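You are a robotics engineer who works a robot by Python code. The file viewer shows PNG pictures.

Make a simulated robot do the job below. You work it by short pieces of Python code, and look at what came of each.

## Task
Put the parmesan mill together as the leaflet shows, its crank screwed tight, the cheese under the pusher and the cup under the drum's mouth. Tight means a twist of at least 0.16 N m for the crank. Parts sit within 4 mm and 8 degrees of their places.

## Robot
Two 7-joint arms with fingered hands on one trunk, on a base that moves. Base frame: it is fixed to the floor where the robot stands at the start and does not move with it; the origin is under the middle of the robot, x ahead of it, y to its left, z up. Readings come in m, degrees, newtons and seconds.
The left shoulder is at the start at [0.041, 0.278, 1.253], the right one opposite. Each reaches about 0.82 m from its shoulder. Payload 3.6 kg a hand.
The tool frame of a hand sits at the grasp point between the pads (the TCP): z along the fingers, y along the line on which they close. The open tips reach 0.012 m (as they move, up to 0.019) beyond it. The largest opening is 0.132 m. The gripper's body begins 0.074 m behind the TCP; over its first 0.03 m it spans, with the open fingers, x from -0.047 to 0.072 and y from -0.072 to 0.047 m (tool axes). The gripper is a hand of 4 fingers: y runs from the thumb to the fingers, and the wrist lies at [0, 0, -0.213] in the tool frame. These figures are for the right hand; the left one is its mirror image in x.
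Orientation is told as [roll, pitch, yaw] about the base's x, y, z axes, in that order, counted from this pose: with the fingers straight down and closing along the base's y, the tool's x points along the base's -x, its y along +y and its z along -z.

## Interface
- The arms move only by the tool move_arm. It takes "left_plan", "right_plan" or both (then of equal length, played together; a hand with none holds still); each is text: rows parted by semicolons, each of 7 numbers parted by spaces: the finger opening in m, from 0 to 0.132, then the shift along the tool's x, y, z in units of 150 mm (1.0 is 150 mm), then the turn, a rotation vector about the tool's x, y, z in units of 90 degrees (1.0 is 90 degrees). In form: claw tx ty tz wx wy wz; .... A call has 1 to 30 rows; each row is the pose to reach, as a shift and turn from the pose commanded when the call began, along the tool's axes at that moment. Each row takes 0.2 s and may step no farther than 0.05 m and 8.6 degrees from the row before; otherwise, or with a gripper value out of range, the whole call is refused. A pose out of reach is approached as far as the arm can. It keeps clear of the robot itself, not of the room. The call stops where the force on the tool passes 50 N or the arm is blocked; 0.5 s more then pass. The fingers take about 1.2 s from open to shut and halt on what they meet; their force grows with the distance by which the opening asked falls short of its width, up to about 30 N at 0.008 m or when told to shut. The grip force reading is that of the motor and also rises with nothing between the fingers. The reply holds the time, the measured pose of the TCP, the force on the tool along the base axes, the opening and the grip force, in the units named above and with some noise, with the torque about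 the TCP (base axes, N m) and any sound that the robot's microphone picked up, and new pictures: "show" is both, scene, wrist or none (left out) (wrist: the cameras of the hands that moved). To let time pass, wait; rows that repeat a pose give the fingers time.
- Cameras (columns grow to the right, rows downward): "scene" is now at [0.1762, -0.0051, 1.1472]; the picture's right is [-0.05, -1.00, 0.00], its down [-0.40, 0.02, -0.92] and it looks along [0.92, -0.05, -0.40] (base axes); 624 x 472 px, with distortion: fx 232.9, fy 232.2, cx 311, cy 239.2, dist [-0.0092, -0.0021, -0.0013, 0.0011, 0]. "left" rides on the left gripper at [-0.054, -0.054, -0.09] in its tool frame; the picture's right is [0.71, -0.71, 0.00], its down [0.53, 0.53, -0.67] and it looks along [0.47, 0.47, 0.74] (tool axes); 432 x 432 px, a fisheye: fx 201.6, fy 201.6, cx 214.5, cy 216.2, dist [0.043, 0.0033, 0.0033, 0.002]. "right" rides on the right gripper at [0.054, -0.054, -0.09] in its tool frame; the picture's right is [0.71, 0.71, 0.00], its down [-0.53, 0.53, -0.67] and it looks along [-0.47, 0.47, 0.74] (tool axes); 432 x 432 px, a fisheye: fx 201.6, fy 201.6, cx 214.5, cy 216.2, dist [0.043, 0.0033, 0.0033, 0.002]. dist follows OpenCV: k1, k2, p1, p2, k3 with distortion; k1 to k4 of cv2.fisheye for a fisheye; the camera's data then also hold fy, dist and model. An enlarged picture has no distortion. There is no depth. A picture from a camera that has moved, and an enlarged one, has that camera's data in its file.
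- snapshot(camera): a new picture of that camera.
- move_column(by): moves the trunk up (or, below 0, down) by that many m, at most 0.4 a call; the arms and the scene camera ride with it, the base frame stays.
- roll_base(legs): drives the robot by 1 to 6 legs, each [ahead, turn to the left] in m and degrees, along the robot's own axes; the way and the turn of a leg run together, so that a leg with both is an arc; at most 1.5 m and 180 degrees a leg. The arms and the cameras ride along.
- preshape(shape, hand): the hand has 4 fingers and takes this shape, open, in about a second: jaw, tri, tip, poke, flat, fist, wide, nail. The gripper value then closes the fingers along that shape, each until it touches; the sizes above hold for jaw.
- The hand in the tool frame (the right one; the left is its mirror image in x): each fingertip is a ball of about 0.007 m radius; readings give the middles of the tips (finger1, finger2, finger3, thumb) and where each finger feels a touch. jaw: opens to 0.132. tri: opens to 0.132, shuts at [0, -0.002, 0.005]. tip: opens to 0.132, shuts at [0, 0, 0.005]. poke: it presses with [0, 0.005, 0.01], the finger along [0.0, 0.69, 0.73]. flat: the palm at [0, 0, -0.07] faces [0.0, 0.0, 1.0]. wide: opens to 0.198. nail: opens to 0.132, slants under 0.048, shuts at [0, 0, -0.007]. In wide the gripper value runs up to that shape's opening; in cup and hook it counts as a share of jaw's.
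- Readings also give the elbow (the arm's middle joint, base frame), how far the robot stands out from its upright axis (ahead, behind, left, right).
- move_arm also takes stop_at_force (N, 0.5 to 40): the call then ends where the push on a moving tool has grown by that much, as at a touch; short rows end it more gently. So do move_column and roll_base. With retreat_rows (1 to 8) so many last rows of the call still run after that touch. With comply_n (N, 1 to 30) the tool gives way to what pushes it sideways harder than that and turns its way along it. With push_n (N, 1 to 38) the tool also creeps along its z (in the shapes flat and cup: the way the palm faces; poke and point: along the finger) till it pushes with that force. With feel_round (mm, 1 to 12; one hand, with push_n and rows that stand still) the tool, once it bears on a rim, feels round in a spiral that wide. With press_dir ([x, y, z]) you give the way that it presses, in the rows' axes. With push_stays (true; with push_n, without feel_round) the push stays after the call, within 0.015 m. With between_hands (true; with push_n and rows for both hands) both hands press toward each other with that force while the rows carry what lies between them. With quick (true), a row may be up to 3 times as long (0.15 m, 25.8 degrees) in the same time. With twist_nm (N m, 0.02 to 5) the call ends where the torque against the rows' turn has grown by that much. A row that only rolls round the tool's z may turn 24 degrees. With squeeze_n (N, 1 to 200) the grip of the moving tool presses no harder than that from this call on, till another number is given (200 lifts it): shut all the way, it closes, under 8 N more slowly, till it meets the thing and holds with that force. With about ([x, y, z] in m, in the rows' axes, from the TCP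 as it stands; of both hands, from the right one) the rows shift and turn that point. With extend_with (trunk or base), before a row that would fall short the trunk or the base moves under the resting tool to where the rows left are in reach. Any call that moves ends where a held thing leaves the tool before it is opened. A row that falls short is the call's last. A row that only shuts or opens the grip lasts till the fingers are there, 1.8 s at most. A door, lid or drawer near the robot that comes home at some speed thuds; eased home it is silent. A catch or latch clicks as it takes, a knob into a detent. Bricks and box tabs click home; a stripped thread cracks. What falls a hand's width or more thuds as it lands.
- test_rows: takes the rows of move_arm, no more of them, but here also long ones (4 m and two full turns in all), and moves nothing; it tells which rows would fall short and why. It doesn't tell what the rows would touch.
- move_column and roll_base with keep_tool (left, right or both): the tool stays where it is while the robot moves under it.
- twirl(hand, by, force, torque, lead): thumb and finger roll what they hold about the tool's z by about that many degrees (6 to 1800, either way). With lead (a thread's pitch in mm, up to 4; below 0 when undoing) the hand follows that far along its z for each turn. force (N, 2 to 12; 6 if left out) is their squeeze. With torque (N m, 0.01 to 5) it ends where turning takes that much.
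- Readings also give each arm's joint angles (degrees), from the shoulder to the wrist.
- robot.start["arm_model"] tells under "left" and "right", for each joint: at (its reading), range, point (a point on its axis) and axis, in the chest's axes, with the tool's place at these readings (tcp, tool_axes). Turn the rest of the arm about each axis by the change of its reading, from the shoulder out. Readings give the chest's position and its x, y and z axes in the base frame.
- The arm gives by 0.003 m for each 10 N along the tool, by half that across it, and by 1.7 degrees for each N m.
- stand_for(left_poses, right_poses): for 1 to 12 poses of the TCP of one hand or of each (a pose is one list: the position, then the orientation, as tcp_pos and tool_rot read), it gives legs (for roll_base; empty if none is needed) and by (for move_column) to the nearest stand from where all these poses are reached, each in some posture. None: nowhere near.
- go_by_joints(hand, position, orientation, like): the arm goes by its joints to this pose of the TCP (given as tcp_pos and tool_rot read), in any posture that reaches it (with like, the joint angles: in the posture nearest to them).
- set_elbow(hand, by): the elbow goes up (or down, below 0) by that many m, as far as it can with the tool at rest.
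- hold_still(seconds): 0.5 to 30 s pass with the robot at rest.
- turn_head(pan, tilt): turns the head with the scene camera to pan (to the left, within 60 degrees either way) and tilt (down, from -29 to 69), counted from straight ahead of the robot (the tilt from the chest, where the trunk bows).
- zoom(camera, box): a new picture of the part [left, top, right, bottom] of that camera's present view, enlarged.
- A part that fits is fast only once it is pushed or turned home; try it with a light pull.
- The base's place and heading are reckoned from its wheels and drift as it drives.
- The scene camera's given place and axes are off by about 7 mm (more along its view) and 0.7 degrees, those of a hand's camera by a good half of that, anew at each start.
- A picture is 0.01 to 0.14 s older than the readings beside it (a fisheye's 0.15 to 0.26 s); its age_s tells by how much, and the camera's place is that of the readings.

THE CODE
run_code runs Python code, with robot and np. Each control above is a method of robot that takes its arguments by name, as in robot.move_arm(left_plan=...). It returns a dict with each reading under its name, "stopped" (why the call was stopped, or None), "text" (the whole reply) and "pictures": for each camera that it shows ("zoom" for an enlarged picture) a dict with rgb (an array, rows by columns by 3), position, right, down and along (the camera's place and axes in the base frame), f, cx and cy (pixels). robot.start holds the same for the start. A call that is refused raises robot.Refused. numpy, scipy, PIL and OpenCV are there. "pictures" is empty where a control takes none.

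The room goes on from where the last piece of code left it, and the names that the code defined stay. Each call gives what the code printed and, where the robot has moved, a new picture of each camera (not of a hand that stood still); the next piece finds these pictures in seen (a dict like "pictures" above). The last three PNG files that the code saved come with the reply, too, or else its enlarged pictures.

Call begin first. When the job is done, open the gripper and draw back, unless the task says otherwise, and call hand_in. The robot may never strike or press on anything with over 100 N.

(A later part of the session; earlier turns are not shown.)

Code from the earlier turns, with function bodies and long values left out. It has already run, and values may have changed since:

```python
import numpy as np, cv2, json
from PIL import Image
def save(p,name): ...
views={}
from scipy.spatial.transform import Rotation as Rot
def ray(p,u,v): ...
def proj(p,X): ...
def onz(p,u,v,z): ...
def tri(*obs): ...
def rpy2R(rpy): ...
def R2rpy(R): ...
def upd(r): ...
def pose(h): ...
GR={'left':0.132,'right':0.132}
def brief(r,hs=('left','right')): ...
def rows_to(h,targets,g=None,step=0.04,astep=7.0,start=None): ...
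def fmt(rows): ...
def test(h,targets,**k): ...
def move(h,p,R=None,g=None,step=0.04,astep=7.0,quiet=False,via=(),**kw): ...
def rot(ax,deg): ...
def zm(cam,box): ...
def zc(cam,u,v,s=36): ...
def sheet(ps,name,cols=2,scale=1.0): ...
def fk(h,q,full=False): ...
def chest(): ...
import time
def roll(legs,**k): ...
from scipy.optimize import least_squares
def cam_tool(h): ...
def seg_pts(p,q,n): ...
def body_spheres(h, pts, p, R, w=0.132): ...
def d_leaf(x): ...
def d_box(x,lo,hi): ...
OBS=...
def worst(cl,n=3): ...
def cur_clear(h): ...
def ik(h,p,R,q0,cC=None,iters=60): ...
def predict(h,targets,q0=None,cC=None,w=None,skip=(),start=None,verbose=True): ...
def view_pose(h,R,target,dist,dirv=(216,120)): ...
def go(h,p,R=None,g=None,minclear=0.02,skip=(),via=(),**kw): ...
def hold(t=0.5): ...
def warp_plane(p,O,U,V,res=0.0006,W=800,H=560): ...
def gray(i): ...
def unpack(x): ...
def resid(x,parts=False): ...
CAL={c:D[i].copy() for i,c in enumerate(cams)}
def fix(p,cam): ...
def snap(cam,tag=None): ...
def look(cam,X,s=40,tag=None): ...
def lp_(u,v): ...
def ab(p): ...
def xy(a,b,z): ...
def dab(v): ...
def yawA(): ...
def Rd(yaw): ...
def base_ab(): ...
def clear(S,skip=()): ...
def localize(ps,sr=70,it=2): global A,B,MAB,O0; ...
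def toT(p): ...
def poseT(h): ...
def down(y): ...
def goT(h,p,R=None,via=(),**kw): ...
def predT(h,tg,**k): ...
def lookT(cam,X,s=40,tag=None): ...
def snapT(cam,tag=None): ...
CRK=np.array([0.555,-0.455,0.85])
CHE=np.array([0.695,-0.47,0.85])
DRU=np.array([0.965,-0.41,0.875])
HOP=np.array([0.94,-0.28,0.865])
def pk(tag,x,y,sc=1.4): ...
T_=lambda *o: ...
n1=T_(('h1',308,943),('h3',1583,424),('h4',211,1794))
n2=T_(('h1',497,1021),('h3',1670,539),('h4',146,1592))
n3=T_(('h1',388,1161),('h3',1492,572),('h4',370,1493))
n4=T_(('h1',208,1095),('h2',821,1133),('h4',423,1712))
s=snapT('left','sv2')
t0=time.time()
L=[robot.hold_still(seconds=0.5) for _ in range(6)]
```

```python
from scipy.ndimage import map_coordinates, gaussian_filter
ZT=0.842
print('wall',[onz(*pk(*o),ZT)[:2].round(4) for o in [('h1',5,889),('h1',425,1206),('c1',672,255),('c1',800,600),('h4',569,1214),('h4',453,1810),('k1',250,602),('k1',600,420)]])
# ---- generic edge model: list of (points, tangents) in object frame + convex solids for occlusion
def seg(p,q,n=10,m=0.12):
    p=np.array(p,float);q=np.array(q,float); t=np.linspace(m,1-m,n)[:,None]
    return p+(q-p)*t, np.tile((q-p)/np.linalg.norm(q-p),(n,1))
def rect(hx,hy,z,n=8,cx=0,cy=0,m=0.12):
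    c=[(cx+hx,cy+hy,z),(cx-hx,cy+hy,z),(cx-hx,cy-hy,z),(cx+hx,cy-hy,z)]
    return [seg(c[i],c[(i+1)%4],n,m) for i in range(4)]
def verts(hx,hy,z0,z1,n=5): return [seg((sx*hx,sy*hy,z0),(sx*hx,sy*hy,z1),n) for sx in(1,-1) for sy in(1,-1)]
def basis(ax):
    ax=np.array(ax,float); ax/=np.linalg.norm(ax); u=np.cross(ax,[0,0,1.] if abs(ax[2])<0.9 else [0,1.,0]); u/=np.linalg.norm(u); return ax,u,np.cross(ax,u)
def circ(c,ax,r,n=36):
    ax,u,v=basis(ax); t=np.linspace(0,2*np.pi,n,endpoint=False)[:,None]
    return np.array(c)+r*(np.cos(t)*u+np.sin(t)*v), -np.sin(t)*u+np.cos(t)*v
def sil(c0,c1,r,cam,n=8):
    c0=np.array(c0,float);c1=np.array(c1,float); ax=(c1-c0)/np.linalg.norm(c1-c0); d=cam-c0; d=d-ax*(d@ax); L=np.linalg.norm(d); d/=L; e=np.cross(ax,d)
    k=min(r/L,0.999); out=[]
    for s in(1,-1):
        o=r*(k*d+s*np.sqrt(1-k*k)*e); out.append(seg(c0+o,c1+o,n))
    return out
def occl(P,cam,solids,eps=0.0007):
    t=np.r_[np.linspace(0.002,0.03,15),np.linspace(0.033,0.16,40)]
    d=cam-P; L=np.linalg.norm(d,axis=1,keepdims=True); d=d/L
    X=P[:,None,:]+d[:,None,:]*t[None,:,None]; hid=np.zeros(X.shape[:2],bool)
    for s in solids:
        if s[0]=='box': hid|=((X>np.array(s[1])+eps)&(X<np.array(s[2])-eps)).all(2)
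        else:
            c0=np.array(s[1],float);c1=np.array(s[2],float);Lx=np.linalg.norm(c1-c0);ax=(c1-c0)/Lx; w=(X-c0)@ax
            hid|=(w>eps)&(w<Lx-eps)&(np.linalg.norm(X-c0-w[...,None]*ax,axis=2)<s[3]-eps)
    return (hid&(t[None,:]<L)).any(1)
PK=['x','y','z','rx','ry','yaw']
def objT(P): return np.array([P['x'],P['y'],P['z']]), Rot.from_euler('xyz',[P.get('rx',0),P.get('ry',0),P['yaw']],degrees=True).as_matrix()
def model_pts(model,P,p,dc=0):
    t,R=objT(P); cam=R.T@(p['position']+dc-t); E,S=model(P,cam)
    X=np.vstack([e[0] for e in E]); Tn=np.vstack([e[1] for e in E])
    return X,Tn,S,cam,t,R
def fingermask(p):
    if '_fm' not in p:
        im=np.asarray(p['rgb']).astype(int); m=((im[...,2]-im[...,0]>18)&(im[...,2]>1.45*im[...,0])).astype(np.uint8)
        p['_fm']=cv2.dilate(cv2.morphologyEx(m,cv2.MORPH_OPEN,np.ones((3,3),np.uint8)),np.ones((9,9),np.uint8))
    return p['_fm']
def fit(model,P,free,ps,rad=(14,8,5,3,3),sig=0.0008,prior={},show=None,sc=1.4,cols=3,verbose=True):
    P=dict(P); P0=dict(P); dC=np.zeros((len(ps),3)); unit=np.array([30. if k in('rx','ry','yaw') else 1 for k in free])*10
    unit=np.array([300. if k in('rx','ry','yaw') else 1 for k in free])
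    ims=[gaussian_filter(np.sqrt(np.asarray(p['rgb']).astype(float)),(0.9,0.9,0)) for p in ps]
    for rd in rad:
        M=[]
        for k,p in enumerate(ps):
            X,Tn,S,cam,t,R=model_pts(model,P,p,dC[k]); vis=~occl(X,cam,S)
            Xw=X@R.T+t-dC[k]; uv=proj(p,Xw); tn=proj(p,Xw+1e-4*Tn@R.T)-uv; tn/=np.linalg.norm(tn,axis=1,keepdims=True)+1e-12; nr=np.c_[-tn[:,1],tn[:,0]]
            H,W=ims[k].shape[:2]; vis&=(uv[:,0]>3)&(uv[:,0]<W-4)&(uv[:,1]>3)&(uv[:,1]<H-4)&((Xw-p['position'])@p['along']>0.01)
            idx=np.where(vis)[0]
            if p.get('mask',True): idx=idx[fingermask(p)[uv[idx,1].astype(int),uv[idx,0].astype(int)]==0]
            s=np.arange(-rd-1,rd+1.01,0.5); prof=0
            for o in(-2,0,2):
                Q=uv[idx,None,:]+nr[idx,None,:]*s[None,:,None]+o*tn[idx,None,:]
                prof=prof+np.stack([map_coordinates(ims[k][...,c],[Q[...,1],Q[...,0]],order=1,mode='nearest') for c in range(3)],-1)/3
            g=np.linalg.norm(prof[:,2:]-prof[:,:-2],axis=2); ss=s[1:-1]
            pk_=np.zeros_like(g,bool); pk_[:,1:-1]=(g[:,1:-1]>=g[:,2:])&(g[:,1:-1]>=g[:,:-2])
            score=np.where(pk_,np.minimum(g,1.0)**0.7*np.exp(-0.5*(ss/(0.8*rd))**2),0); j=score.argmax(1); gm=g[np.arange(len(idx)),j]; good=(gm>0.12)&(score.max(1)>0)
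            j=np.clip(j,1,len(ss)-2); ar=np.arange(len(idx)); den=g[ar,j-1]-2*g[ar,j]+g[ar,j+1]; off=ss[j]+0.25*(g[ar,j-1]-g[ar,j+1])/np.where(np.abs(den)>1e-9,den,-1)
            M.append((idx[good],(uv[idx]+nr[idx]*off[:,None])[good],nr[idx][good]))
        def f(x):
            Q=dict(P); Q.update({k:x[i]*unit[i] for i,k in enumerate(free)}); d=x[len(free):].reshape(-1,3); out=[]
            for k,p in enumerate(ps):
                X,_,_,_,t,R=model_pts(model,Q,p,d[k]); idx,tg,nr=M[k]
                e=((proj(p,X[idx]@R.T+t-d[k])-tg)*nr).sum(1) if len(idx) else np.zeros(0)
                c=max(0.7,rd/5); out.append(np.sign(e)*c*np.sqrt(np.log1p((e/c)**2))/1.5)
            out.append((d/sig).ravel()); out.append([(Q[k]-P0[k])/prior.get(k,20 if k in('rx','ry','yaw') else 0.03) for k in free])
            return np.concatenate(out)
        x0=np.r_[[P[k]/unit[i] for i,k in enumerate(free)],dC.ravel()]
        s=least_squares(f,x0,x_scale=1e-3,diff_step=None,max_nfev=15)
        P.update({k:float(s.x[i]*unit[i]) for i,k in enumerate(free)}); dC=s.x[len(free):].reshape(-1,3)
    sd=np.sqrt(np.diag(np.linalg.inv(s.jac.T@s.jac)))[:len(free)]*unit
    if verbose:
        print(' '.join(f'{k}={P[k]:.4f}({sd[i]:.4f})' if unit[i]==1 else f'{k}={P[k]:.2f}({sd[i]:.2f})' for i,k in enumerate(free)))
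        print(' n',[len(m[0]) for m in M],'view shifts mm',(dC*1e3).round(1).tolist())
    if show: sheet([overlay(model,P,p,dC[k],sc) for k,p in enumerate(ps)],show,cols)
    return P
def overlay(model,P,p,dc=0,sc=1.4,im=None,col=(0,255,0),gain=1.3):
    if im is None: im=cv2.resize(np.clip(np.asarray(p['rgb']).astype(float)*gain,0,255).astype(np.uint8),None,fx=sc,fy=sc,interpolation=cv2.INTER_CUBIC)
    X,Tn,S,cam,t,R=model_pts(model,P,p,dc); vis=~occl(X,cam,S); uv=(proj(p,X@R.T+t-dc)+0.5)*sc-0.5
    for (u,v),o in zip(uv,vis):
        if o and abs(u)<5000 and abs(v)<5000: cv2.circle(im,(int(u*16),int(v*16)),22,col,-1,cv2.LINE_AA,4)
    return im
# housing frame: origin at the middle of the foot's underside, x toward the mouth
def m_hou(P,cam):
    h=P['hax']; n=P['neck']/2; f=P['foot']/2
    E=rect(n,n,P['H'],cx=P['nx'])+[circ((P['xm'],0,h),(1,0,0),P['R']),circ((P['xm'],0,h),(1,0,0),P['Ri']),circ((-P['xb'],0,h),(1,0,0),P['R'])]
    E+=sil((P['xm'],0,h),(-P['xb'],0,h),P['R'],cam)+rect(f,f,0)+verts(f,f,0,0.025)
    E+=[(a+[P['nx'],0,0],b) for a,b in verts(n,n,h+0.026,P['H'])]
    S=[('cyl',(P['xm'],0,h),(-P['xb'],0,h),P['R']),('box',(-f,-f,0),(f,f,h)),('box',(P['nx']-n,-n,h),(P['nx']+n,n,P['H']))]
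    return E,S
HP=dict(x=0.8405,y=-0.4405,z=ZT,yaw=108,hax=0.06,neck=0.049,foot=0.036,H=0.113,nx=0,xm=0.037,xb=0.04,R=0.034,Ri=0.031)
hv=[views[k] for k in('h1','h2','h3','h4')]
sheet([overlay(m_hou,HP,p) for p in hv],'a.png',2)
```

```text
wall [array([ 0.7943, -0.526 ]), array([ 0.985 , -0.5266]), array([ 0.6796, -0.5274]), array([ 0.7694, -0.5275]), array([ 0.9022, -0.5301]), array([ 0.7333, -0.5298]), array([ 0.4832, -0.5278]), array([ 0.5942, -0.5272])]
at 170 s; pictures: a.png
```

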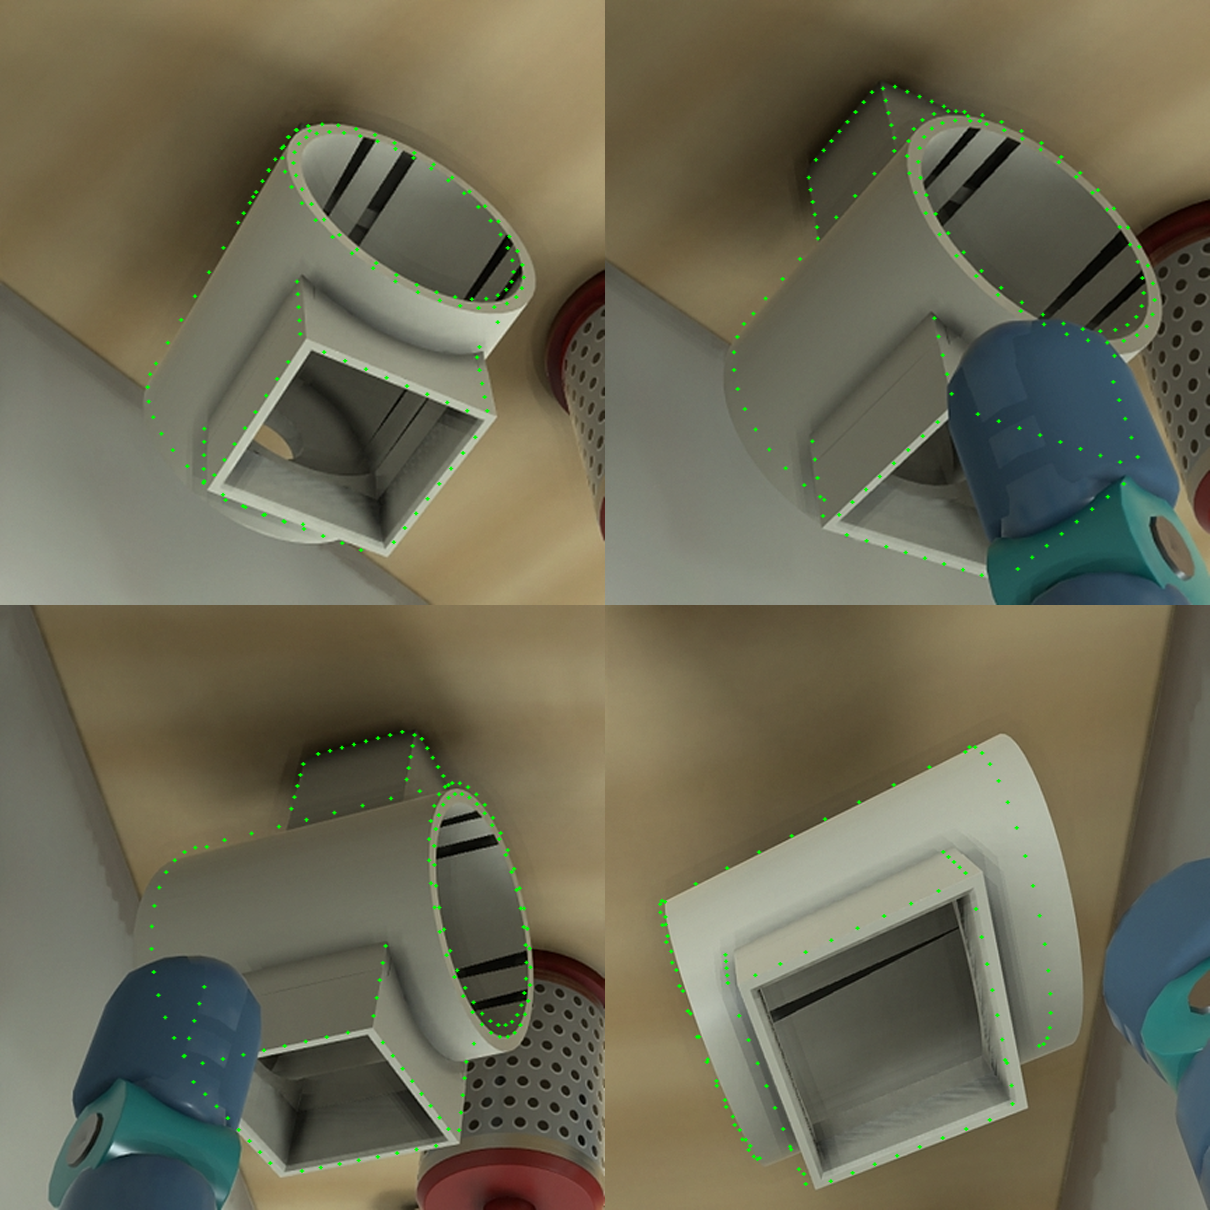

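```python
def clear(S,skip=()):
    out={}
    for n,c,r_ in S:
        x=ab(c)
        ds={'wall':x[1]+0.53,'leaf':d_leaf(x),'back':x[0]+0.46}
        for k,(lo,hi) in OBS.items(): ds[k]=d_box(x,lo,hi)
        for k,d in ds.items():
            if (k,n) in skip: continue
            if k not in out or d-r_<out[k][0]: out[k]=(round(float(d-r_),3),n)
    return out
OBS['table']=([0.39,-0.55,0.72],[1.66,0.0,ZT])
def m_hou(P,cam):
    h=P['hax']; n=P['neck']/2; f=P['foot']/2; ni=P['necki']/2
    E=rect(n,n,P['H'],cx=P['nx'])+rect(ni,ni,P['H'],cx=P['nx'])+[circ((P['xm'],0,h),(1,0,0),P['R']),circ((P['xm'],0,h),(1,0,0),P['Ri']),circ((-P['xb'],0,h),(1,0,0),P['R'])]
    E+=sil((P['xm'],0,h),(-P['xb'],0,h),P['R'],cam)+rect(f,f,0)+verts(f,f,0,0.025)
    E+=[(a+[P['nx'],0,0],b) for a,b in verts(n,n,h+0.026,P['H'])]
    S=[('cyl',(P['xm'],0,h),(-P['xb'],0,h),P['R']),('box',(-f,-f,0),(f,f,h)),('box',(P['nx']-n,-n,h),(P['nx']+n,n,P['H']))]
    return E,S
HP.update(necki=0.044,xb=0.043,R=0.035,hax=0.061,x=0.841,y=-0.441)
h4=dict(views['h4']); h4['position']=h4['position']+[0.0015,0.002,0]
hv=[views['h1'],views['h2'],views['h3'],h4]
HP=fit(m_hou,HP,['x','y','yaw','hax','neck','necki','foot','H','nx','xm','xb','R','Ri'],hv,rad=(8,6,4,3,2,2),sig=0.0015,show='a.png',cols=2)
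def stadium(x0,x1,r,z):
    E=[seg((x0,r,z),(x1,r,z)),seg((x0,-r,z),(x1,-r,z))]
    a,b=circ((x1,0,z),(0,0,1),r,48); k=np.argsort(-circ((0,0,0),(0,0,1),1,48)[0][:,0])[:23]; E.append((a[k],b[k]))
    a,b=circ((x0,0,z),(0,0,1),r,48); k=np.argsort(circ((0,0,0),(0,0,1),1,48)[0][:,0])[:23]; E.append((a[k],b[k]))
    return E
def m_base(P,cam):
    p=P['post']/2; t=P['ten']/2
    E=rect(p,p,P['hp'])+verts(p-0.0003,p-0.0003,0.014,P['hp'])+rect(t,t,P['ht']-0.002,m=0.2)+rect(t-0.002,t-0.002,P['ht'],m=0.2)
    E+=[circ((P['xr'],0,P['hr']),(0,0,1),P['rr']),circ((P['xr'],0,P['hr']),(0,0,1),P['ri'])]+stadium(P['x0'],P['x1'],P['rb'],P['hb'])
    S=[('box',(-p,-p,0),(p,p,P['hp'])),('box',(-t,-t,0),(t,t,P['ht']-0.002))]
    return E,S
BP=dict(x=0.5942,y=-0.338,z=ZT,yaw=-0.7,post=0.036,ten=0.024,hp=0.083,ht=0.1055,xr=0.068,hr=0.018,rr=0.033,ri=0.030,x0=-0.008,x1=0.06,rb=0.053,hb=0.011)
pv=[views[k] for k in('p1','p2','p3','p4','p5','p6')]
sheet([overlay(m_base,BP,p) for p in pv],'b.png',3)
```

```text
x=0.8411(0.0008) y=-0.4404(0.0008) yaw=107.99(0.08) hax=0.0634(0.0003) neck=0.0497(0.0002) necki=0.0437(0.0002) foot=0.0358(0.0003) H=0.1122(0.0004) nx=0.0001(0.0002) xm=0.0379(0.0002) xb=0.0437(0.0003) R=0.0348(0.0001) Ri=0.0309(0.0001)
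 n [179, 139, 166, 129] view shifts mm [[0.1, -1.2, 0.1], [0.6, 0.5, 0.5], [0.2, 0.2, 0.0], [-0.9, 0.4, 0.6]]
at 170 s; pictures: a.png, b.png
```

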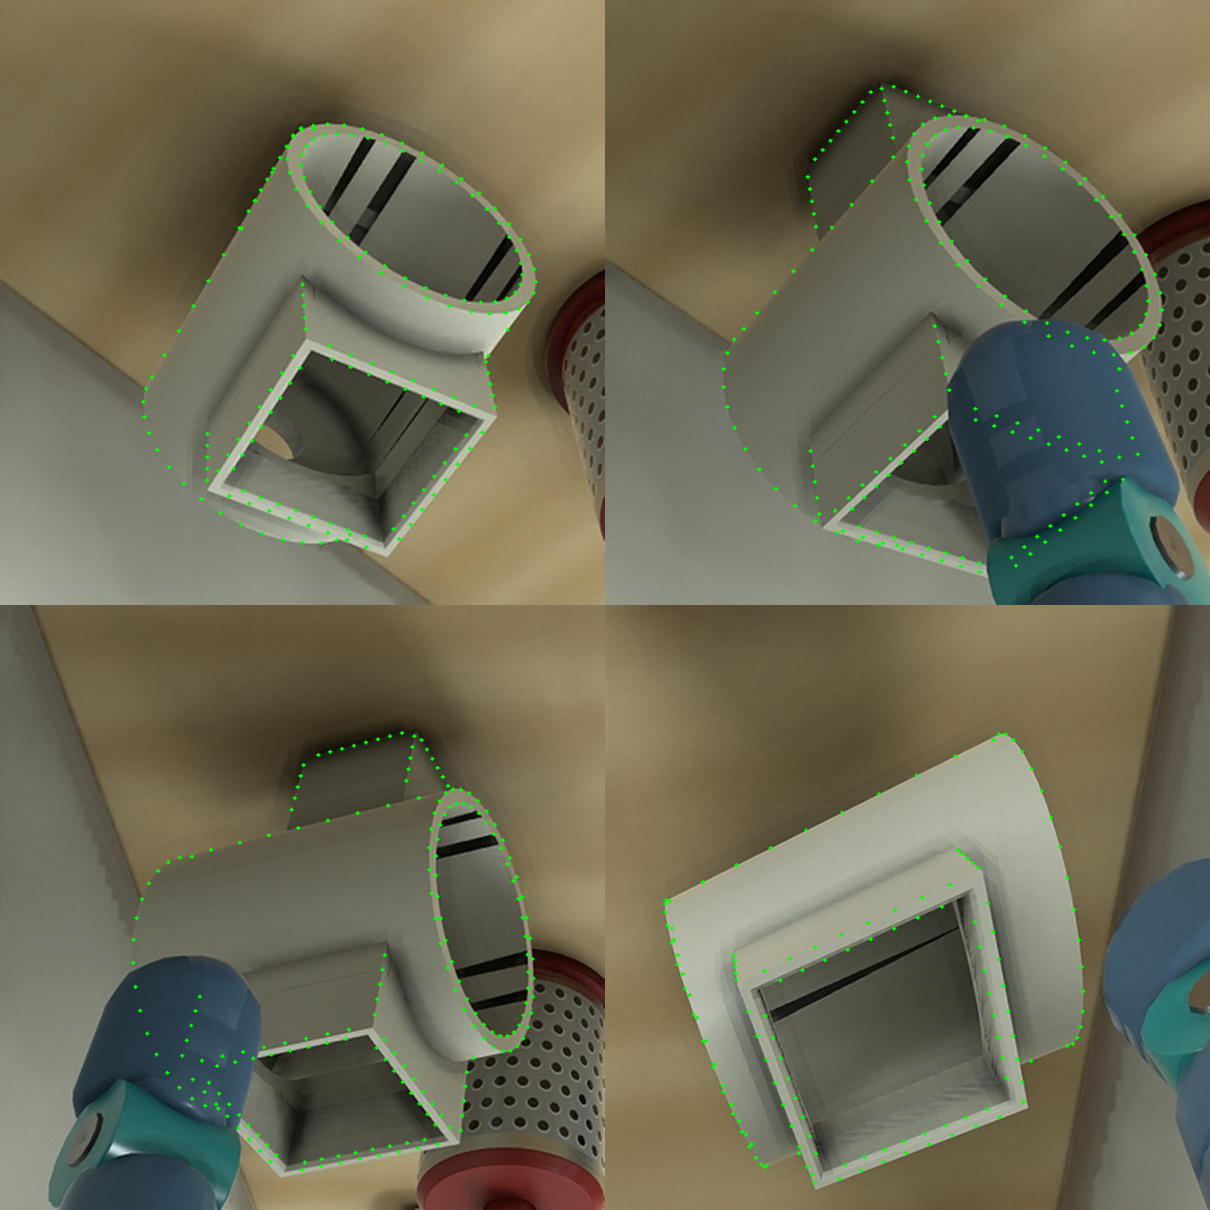

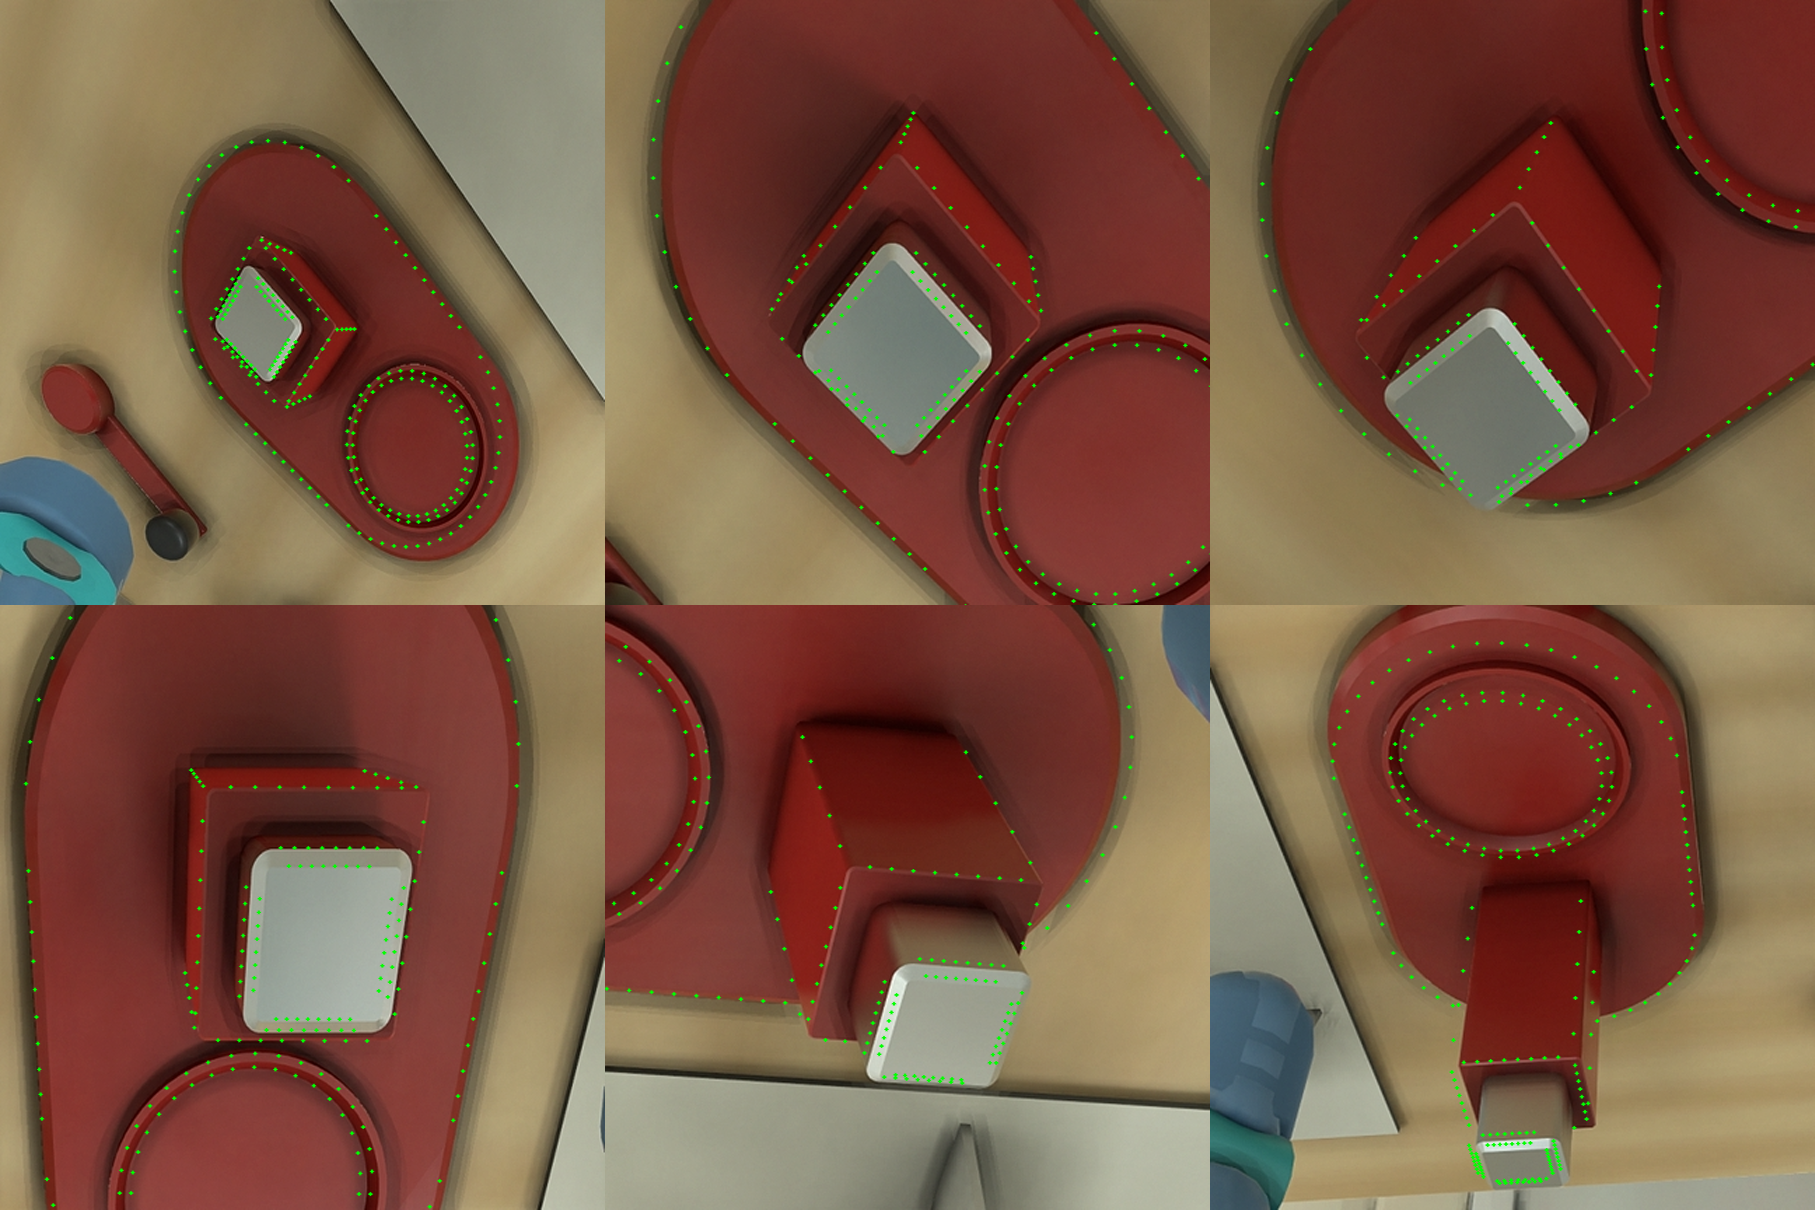

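```python
BP.update(xr=0.0705,rr=0.0355,ri=0.0325,x1=0.069,x0=-0.006,ht=0.107)
p6=dict(views['p6']); p6['position']=p6['position']+[0.0006,0.0024,0.0006]
pv=[views[k] for k in('p1','p2','p3','p4','p5')]+[p6]
BP=fit(m_base,BP,['x','y','yaw','post','ten','hp','ht','xr','hr','rr','ri','x0','x1','rb','hb'],pv,rad=(7,5,4,3,2,2),sig=0.0015,show='b.png',cols=3)
def m_hou(P,cam):
    h=P['hax']; n=P['neck']/2; m=P['necky']/2; f=P['foot']/2; w=P['wall']
    E=rect(n,m,P['H'],cx=P['nx'])+rect(n-w,m-w,P['H'],cx=P['nx'])+[circ((P['xm'],0,h),(1,0,0),P['R']),circ((P['xm'],0,h),(1,0,0),P['Ri']),circ((-P['xb'],0,h),(1,0,0),P['R'])]
    E+=sil((P['xm'],0,h),(-P['xb'],0,h),P['R'],cam)+rect(f,f,0)+verts(f,f,0,0.025)
    E+=[(a+[P['nx'],0,0],b) for a,b in verts(n,m,h+0.026,P['H'])]
    S=[('cyl',(P['xm'],0,h),(-P['xb'],0,h),P['R']),('box',(-f,-f,0),(f,f,h)),('box',(P['nx']-n,-m,h),(P['nx']+n,m,P['H']))]
    return E,S
HP.update(necky=0.0485,neck=0.0485,wall=0.002,H=0.1145)
HP=fit(m_hou,HP,['x','y','yaw','hax','neck','necky','wall','foot','H','nx','xm','xb','R','Ri'],hv,rad=(6,4,3,2,2),sig=0.0015,show='a.png',cols=2)
```

```text
x=0.5942(0.0007) y=-0.3378(0.0006) yaw=-0.42(0.05) post=0.0358(0.0002) ten=0.0240(0.0001) hp=0.0830(0.0012) ht=0.1077(0.0011) xr=0.0718(0.0003) hr=0.0169(0.0015) rr=0.0369(0.0002) ri=0.0348(0.0002) x0=-0.0049(0.0001) x1=0.0673(0.0005) rb=0.0537(0.0003) hb=0.0105(0.0015)
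 n [239, 163, 134, 166, 146, 225] view shifts mm [[-0.3, -1.3, -0.1], [-0.1, 0.7, 0.1], [-0.4, 0.5, 0.1], [0.2, -0.1, -0.5], [0.5, 0.1, 0.6], [0.1, 0.1, -0.1]]
x=0.8411(0.0008) y=-0.4404(0.0008) yaw=107.99(0.08) hax=0.0634(0.0003) neck=0.0497(0.0002) necky=0.0498(0.0002) wall=0.0021(0.0001) foot=0.0358(0.0003) H=0.1132(0.0004) nx=0.0001(0.0002) xm=0.0379(0.0002) xb=0.0437(0.0003) R=0.0348(0.0001) Ri=0.0309(0.0001)
 n [176, 153, 167, 129] view shifts mm [[0.1, -1.1, 0.2], [0.6, 0.5, 0.5], [0.3, 0.2, -0.1], [-0.9, 0.4, 0.5]]
at 170 s; pictures: b.png, a.png
```

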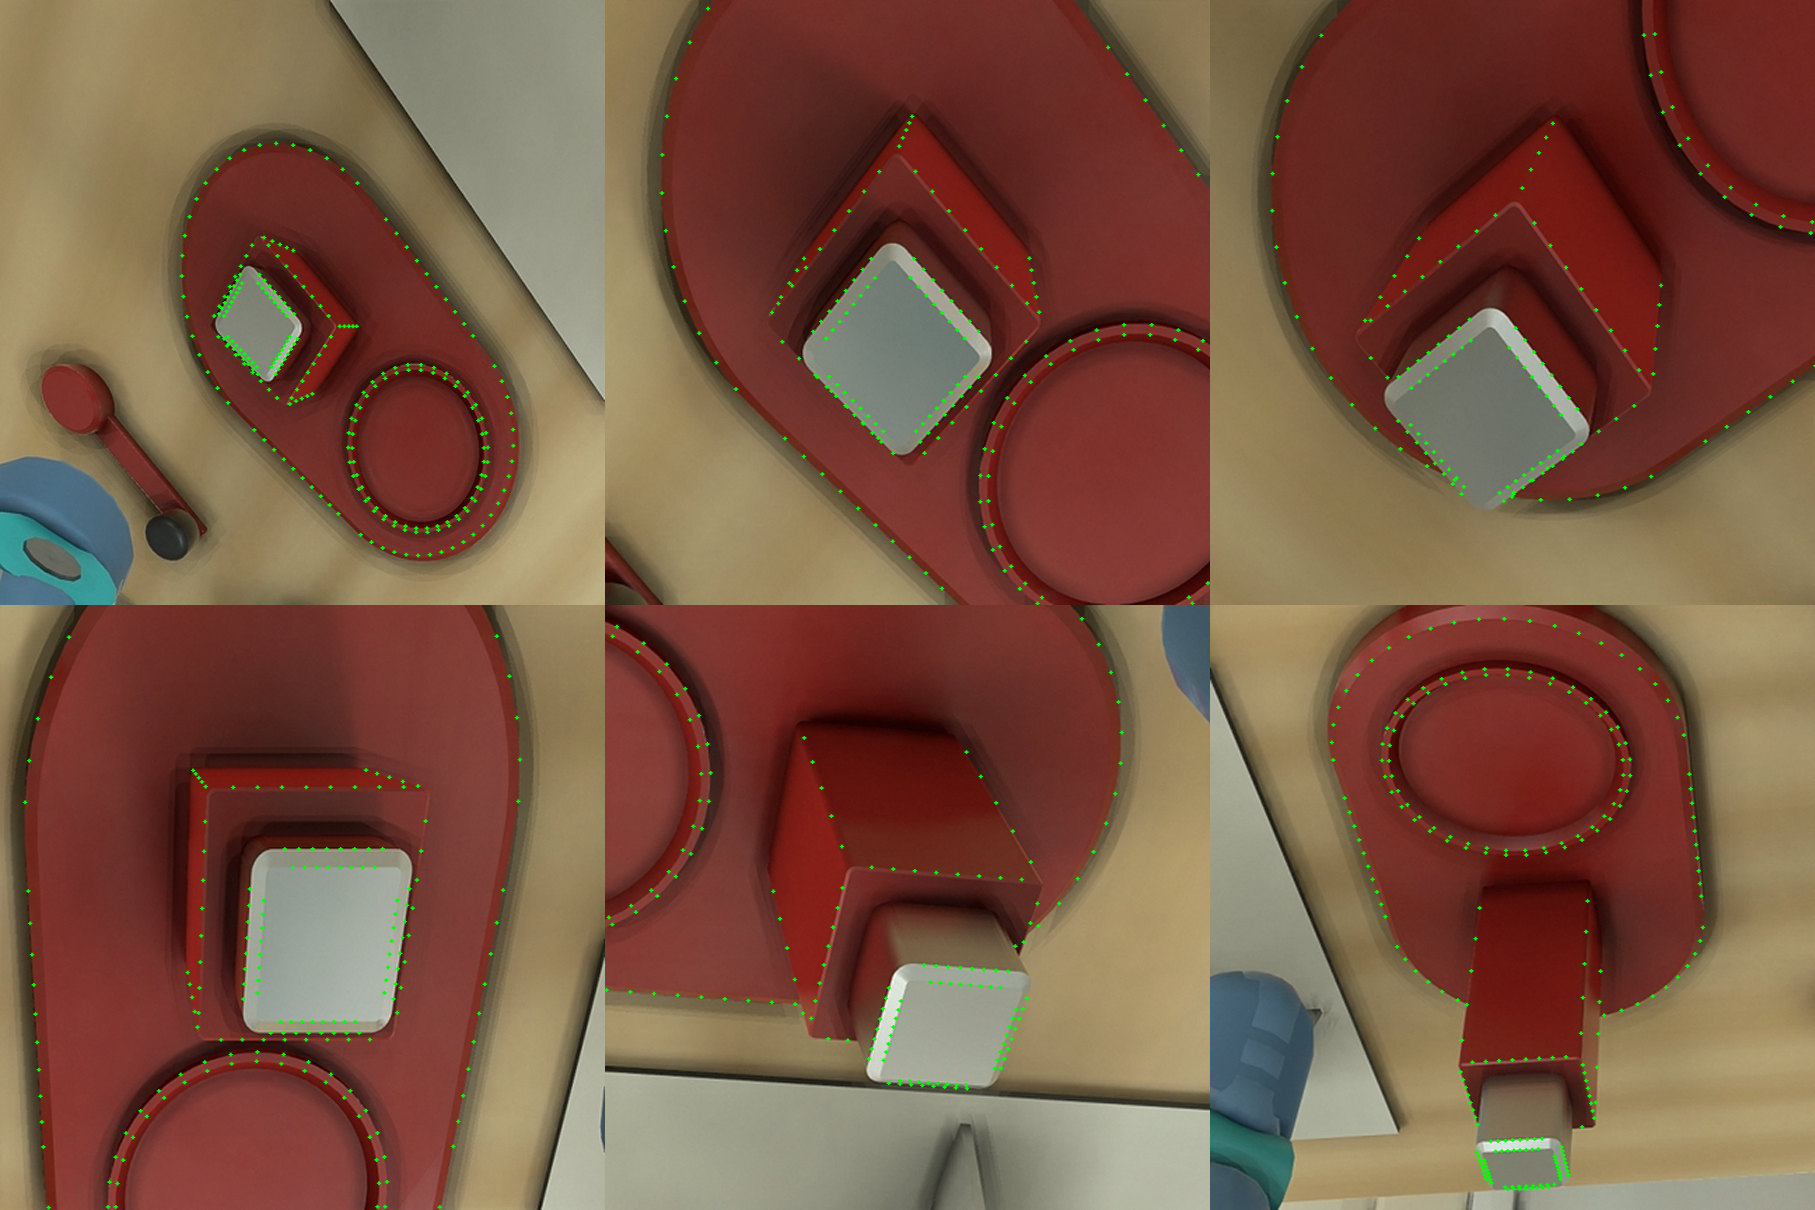

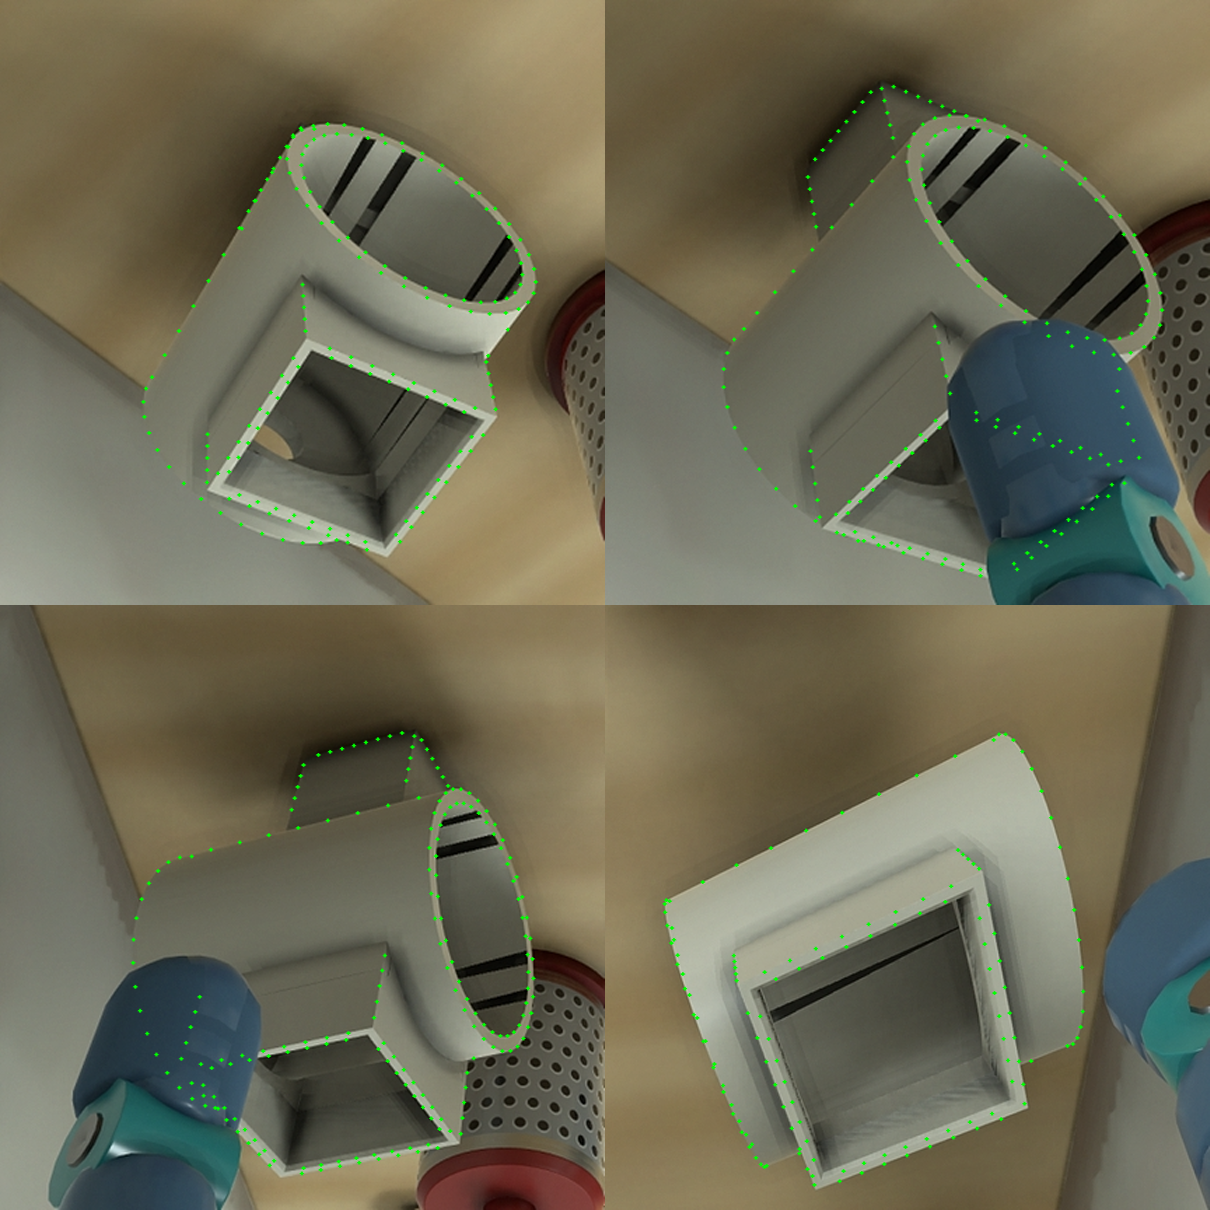

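```python
def cam_in_tool(h):
    s=1 if h=='left' else -1; k=np.sqrt(0.5); t=np.radians(42)
    right=np.array([k,-s*k,0]); along=np.array([s*k*np.sin(t),k*np.sin(t),np.cos(t)]); dn=np.cross(along,right)
    Rc=np.array([right,dn,along]).T; pos=np.array([-s*0.054,-0.054,-0.09]); d=CAL[h]
    return pos+Rc@d[:3],Rc@Rot.from_rotvec(d[3:]).as_matrix()
CT={h:cam_in_tool(h) for h in('left','right')}
def tool_of(p):
    pos,Rc=CT[p['cam']]; R=np.array([p['right'],p['down'],p['along']]).T@Rc.T
    return p['position']-R@pos,R
def in_tool(p):
    # the same picture with its camera data in the tool frame
    q=dict(p); pos,Rc=CT[p['cam']]; q['position']=pos.copy(); q['right'],q['down'],q['along']=Rc.T
    return q
def setP(P,t,R):
    P=dict(P); P['x'],P['y'],P['z']=map(float,t); P['rx'],P['ry'],P['yaw']=map(float,Rot.from_matrix(R).as_euler('xyz',degrees=True)); return P
def rel(h,dp=(0,0,0),dR=None,g=None,n=None,hold_rows=0,quiet=False,**kw):
    # shift dp (table axes) and turn dR (table axes) from the commanded pose
    p,R=poseT(h)
    if g is not None: GR[h]=g
    t=R.T@np.asarray(dp,float); rv=np.zeros(3) if dR is None else R.T@Rot.from_matrix(dR).as_rotvec()
    if n is None: n=max(1,int(np.ceil(max(np.linalg.norm(t)/0.025,np.degrees(np.linalg.norm(rv))/6))))
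    rows=[[GR[h],*(t*i/n/0.15),*(rv*i/n/(np.pi/2))] for i in range(1,n+1)]; rows+=[rows[-1]]*hold_rows
    r=upd(robot.move_arm(**{h+'_plan':fmt(rows)},**kw))
    if not quiet: rep(h,r)
    return r
def rep(h,r):
    p,R=poseT(h)
    extra={k:v for k,v in r.items() if k not in robot.start and 'allow a turn' not in k and k!='stops so far'}
    print(h,'at',p,'rpy',R2rpy(R).round(1),'F',dab(r[h+'_contact_force']).round(1),'T',dab(r[h+'_wrist_torque']).round(2),'w',r[h+'_gripper_width'],'gf',r[h+'_gripper_force'],r['stopped'] or '',extra or '')
def grip(h,g,**kw):
    GR[h]=g; r=upd(robot.move_arm(**{h+'_plan':f'{g} 0 0 0 0 0 0'},**kw)); rep(h,r); return r
print(tool_of(views['h4'])[0],views['h4']['tcp']['left'][0],R2rpy(tool_of(views['h4'])[1]),R2rpy(views['h4']['tcp']['left'][1]))
goT('left',(0.841,-0.440,1.0),down(378),g=0.072); hold()
v1=lookT('left',(0.841,-0.44,0.93),70,'h5')
P1=fit(m_hou,HP,['x','y','z','yaw'],[v1],sig=1e-5,show='a.png',sc=2,cols=1)
print('tool by camera',tool_of(v1)[0],R2rpy(tool_of(v1)[1]),'reading',poseT('left')[0])
```

```text
[ 0.8395 -0.4007  1.0599] [ 0.8404 -0.4011  1.0593] [-0.3133  0.0379 39.8992] [-0.2     0.1    39.8353]
Traceback (most recent call last):
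  File "code39", line 34, in <module>
    goT('left',(0.841,-0.440,1.0),down(378),g=0.072); hold()
    ~~~^^^^^^^^^^^^^^^^^^^^^^^^^^^^^^^^^^^^^^^^^^^^^
  File "code30", line 11, in goT
    return go(h,xy(*p),None if R is None else MAB.T@R,via=[(xy(*a),None if b is None else MAB.T@b) for a,b in via],**kw)
  File "code24", line 4, in go
    assert wc[0][0]>=minclear,('predicted clearance',wc)
           ^^^^^^^^^^^^^^^^^^
AssertionError: ('predicted clearance', [(0.018, 'wall', 'finger'), (0.144, 'table', 'finger'), (0.147, 'leaf', 'knuckle')])
at 170 s; pictures: none, as the robot has not moved
```

```python
grip('left',0.072)
goT('left',(0.841,-0.440,1.0),down(378)); hold()
v1=lookT('left',(0.841,-0.44,0.93),70,'h5')
P1=fit(m_hou,HP,['x','y','z','yaw'],[v1],sig=1e-5,show='a.png',sc=2,cols=1)
print('tool by camera',tool_of(v1)[0],R2rpy(tool_of(v1)[1]),'reading',poseT('left')[0])
```

```text
left at [ 0.8401 -0.401   1.0593] rpy [-0.2  0.1 39.8] F [ 0.3 -0.4 -0.1] T [ 0.04 -0.    0.01] w 0.0711 gf 0.1  {'left_mean force': [-0.09, 0.0, -0.19], 'right_mean force': [0.07, 0.09, -0.03]}
left at [ 0.8419 -0.4388  1.0008] err 0.0017 rot err 0.3 F [0.3, -0.1, 0.1] w 0.0718 q [  73.  108. -132.   92.  -61.   34.   82.] [(0.025, 'wall', 'cam'), (0.146, 'table', 'finger')]  
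x=0.8400(0.0006) y=-0.4424(0.0004) z=0.8393(0.0009) yaw=112.51(0.77)
 n [23] view shifts mm [[0.0, 0.0, 0.0]]
tool by camera [ 0.8425 -0.4378  1.0014] [ 0.0854 -0.28   18.1476] reading [ 0.8418 -0.4386  1.0012]
at 174 s; pictures: scene, left, a.png
```

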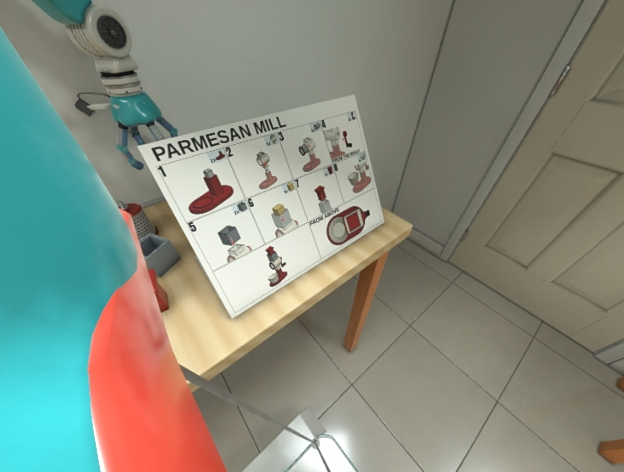

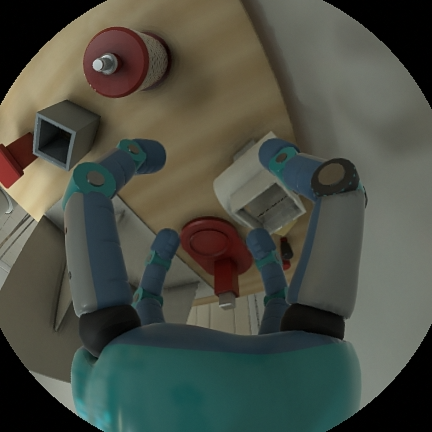

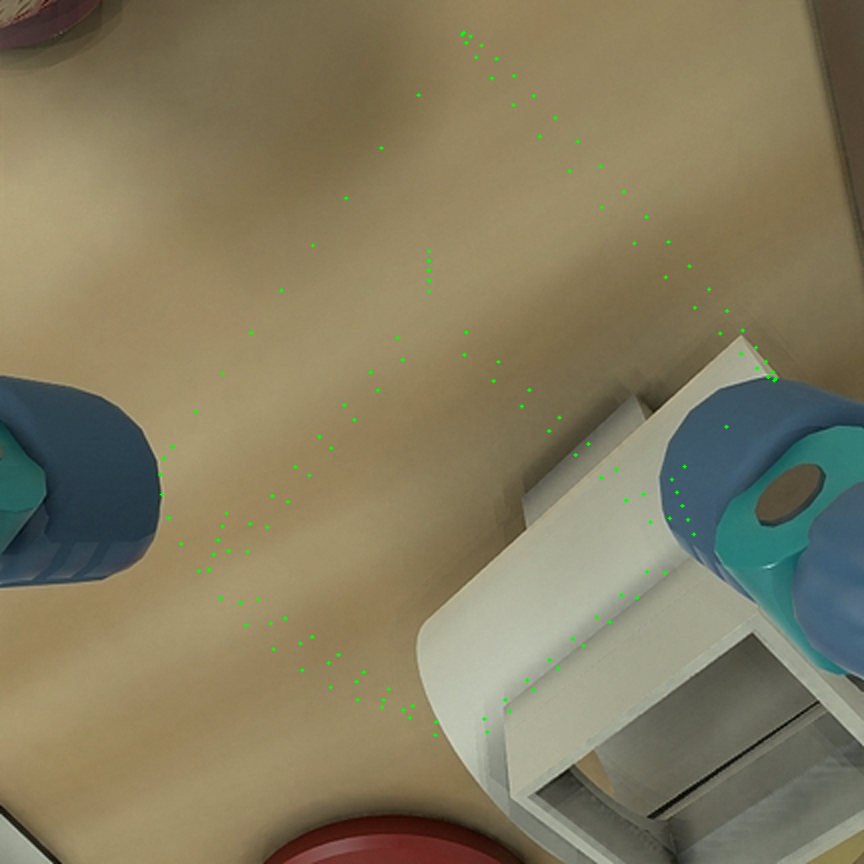

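```python
s=snapT('left','sv3')
im=overlay(m_hou,HP,s,sc=2.5); im=overlay(m_base,BP,s,sc=2.5,im=im,col=(255,255,0))
for X in (DRU,HOP,CHE,CRK):
    u,v=(proj(s,X)*2.5).astype(int); cv2.circle(im,(int(u),int(v)),5,(0,255,255),-1)
Image.fromarray(im).save('a.png')
print({k:v for k,v in s.items() if k not in('rgb',)})
print({k:v for k,v in v1.items() if k not in('rgb','_fm')})
```

```text
{'position': array([ 0.9067, -0.4728,  1.0875]), 'right': array([-0.4571, -0.8894, -0.0029]), 'down': array([-0.6609,  0.3374,  0.6703]), 'along': array([-0.5951,  0.3083, -0.742 ]), 'f': 201.6, 'cx': 214.5, 'cy': 216.2, 'fy': 201.6, 'dist': array([0.043 , 0.0033, 0.0033, 0.002 ]), 'model': 'fisheye', 'age_s': 0.227, 'fixed': True, 'cam': 'left', 'tcp': {'left': (array([ 0.8418, -0.4386,  1.0012]), array([[-0.9498, -0.3129,  0.0033],
       [-0.3129,  0.9498,  0.0011],
       [-0.0035,  0.    , -1.    ]])), 'right': (array([0.6825, 0.4519, 1.2704]), array([[ 0.9777,  0.2102,  0.0024],
       [ 0.2102, -0.9776, -0.003 ],
       [ 0.0017,  0.0035, -1.    ]]))}}
{'position': array([ 0.9067, -0.4728,  1.0875]), 'right': array([-0.4571, -0.8894, -0.0029]), 'down': array([-0.6609,  0.3374,  0.6703]), 'along': array([-0.5951,  0.3083, -0.742 ]), 'f': 522.9, 'cx': 210.7, 'cy': 406.8, 'age_s': 0.227, 'fixed': True, 'cam': 'left', 'tcp': {'left': (array([ 0.8418, -0.4386,  1.0012]), array([[-0.9498, -0.3129,  0.0033],
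       [-0.3129,  0.9498,  0.0011],
       [-0.0035,  0.    , -1.    ]])), 'right': (array([0.6825, 0.4519, 1.2704]), array([[ 0.9777,  0.2102,  0.0024],
       [ 0.2102, -0.9776, -0.003 ],
       [ 0.0017,  0.0035, -1.    ]]))}, 'tips': {'left': array([[-0.0421,  0.0003,  0.0054],
       [-0.0001,  0.0422,  0.0057],
       [ 0.042 , -0.0002,  0.0049],
       [ 0.    , -0.0431,  0.0054]]), 'right': array([[ 0.0716,  0.0005,  0.0049],
       [ 0.0003,  0.0722,  0.0043],
       [-0.0719, -0.0004,  0.0052],
       [ 0.0006, -0.0729,  0.0051]])}}
at 174 s; pictures: a.png
```

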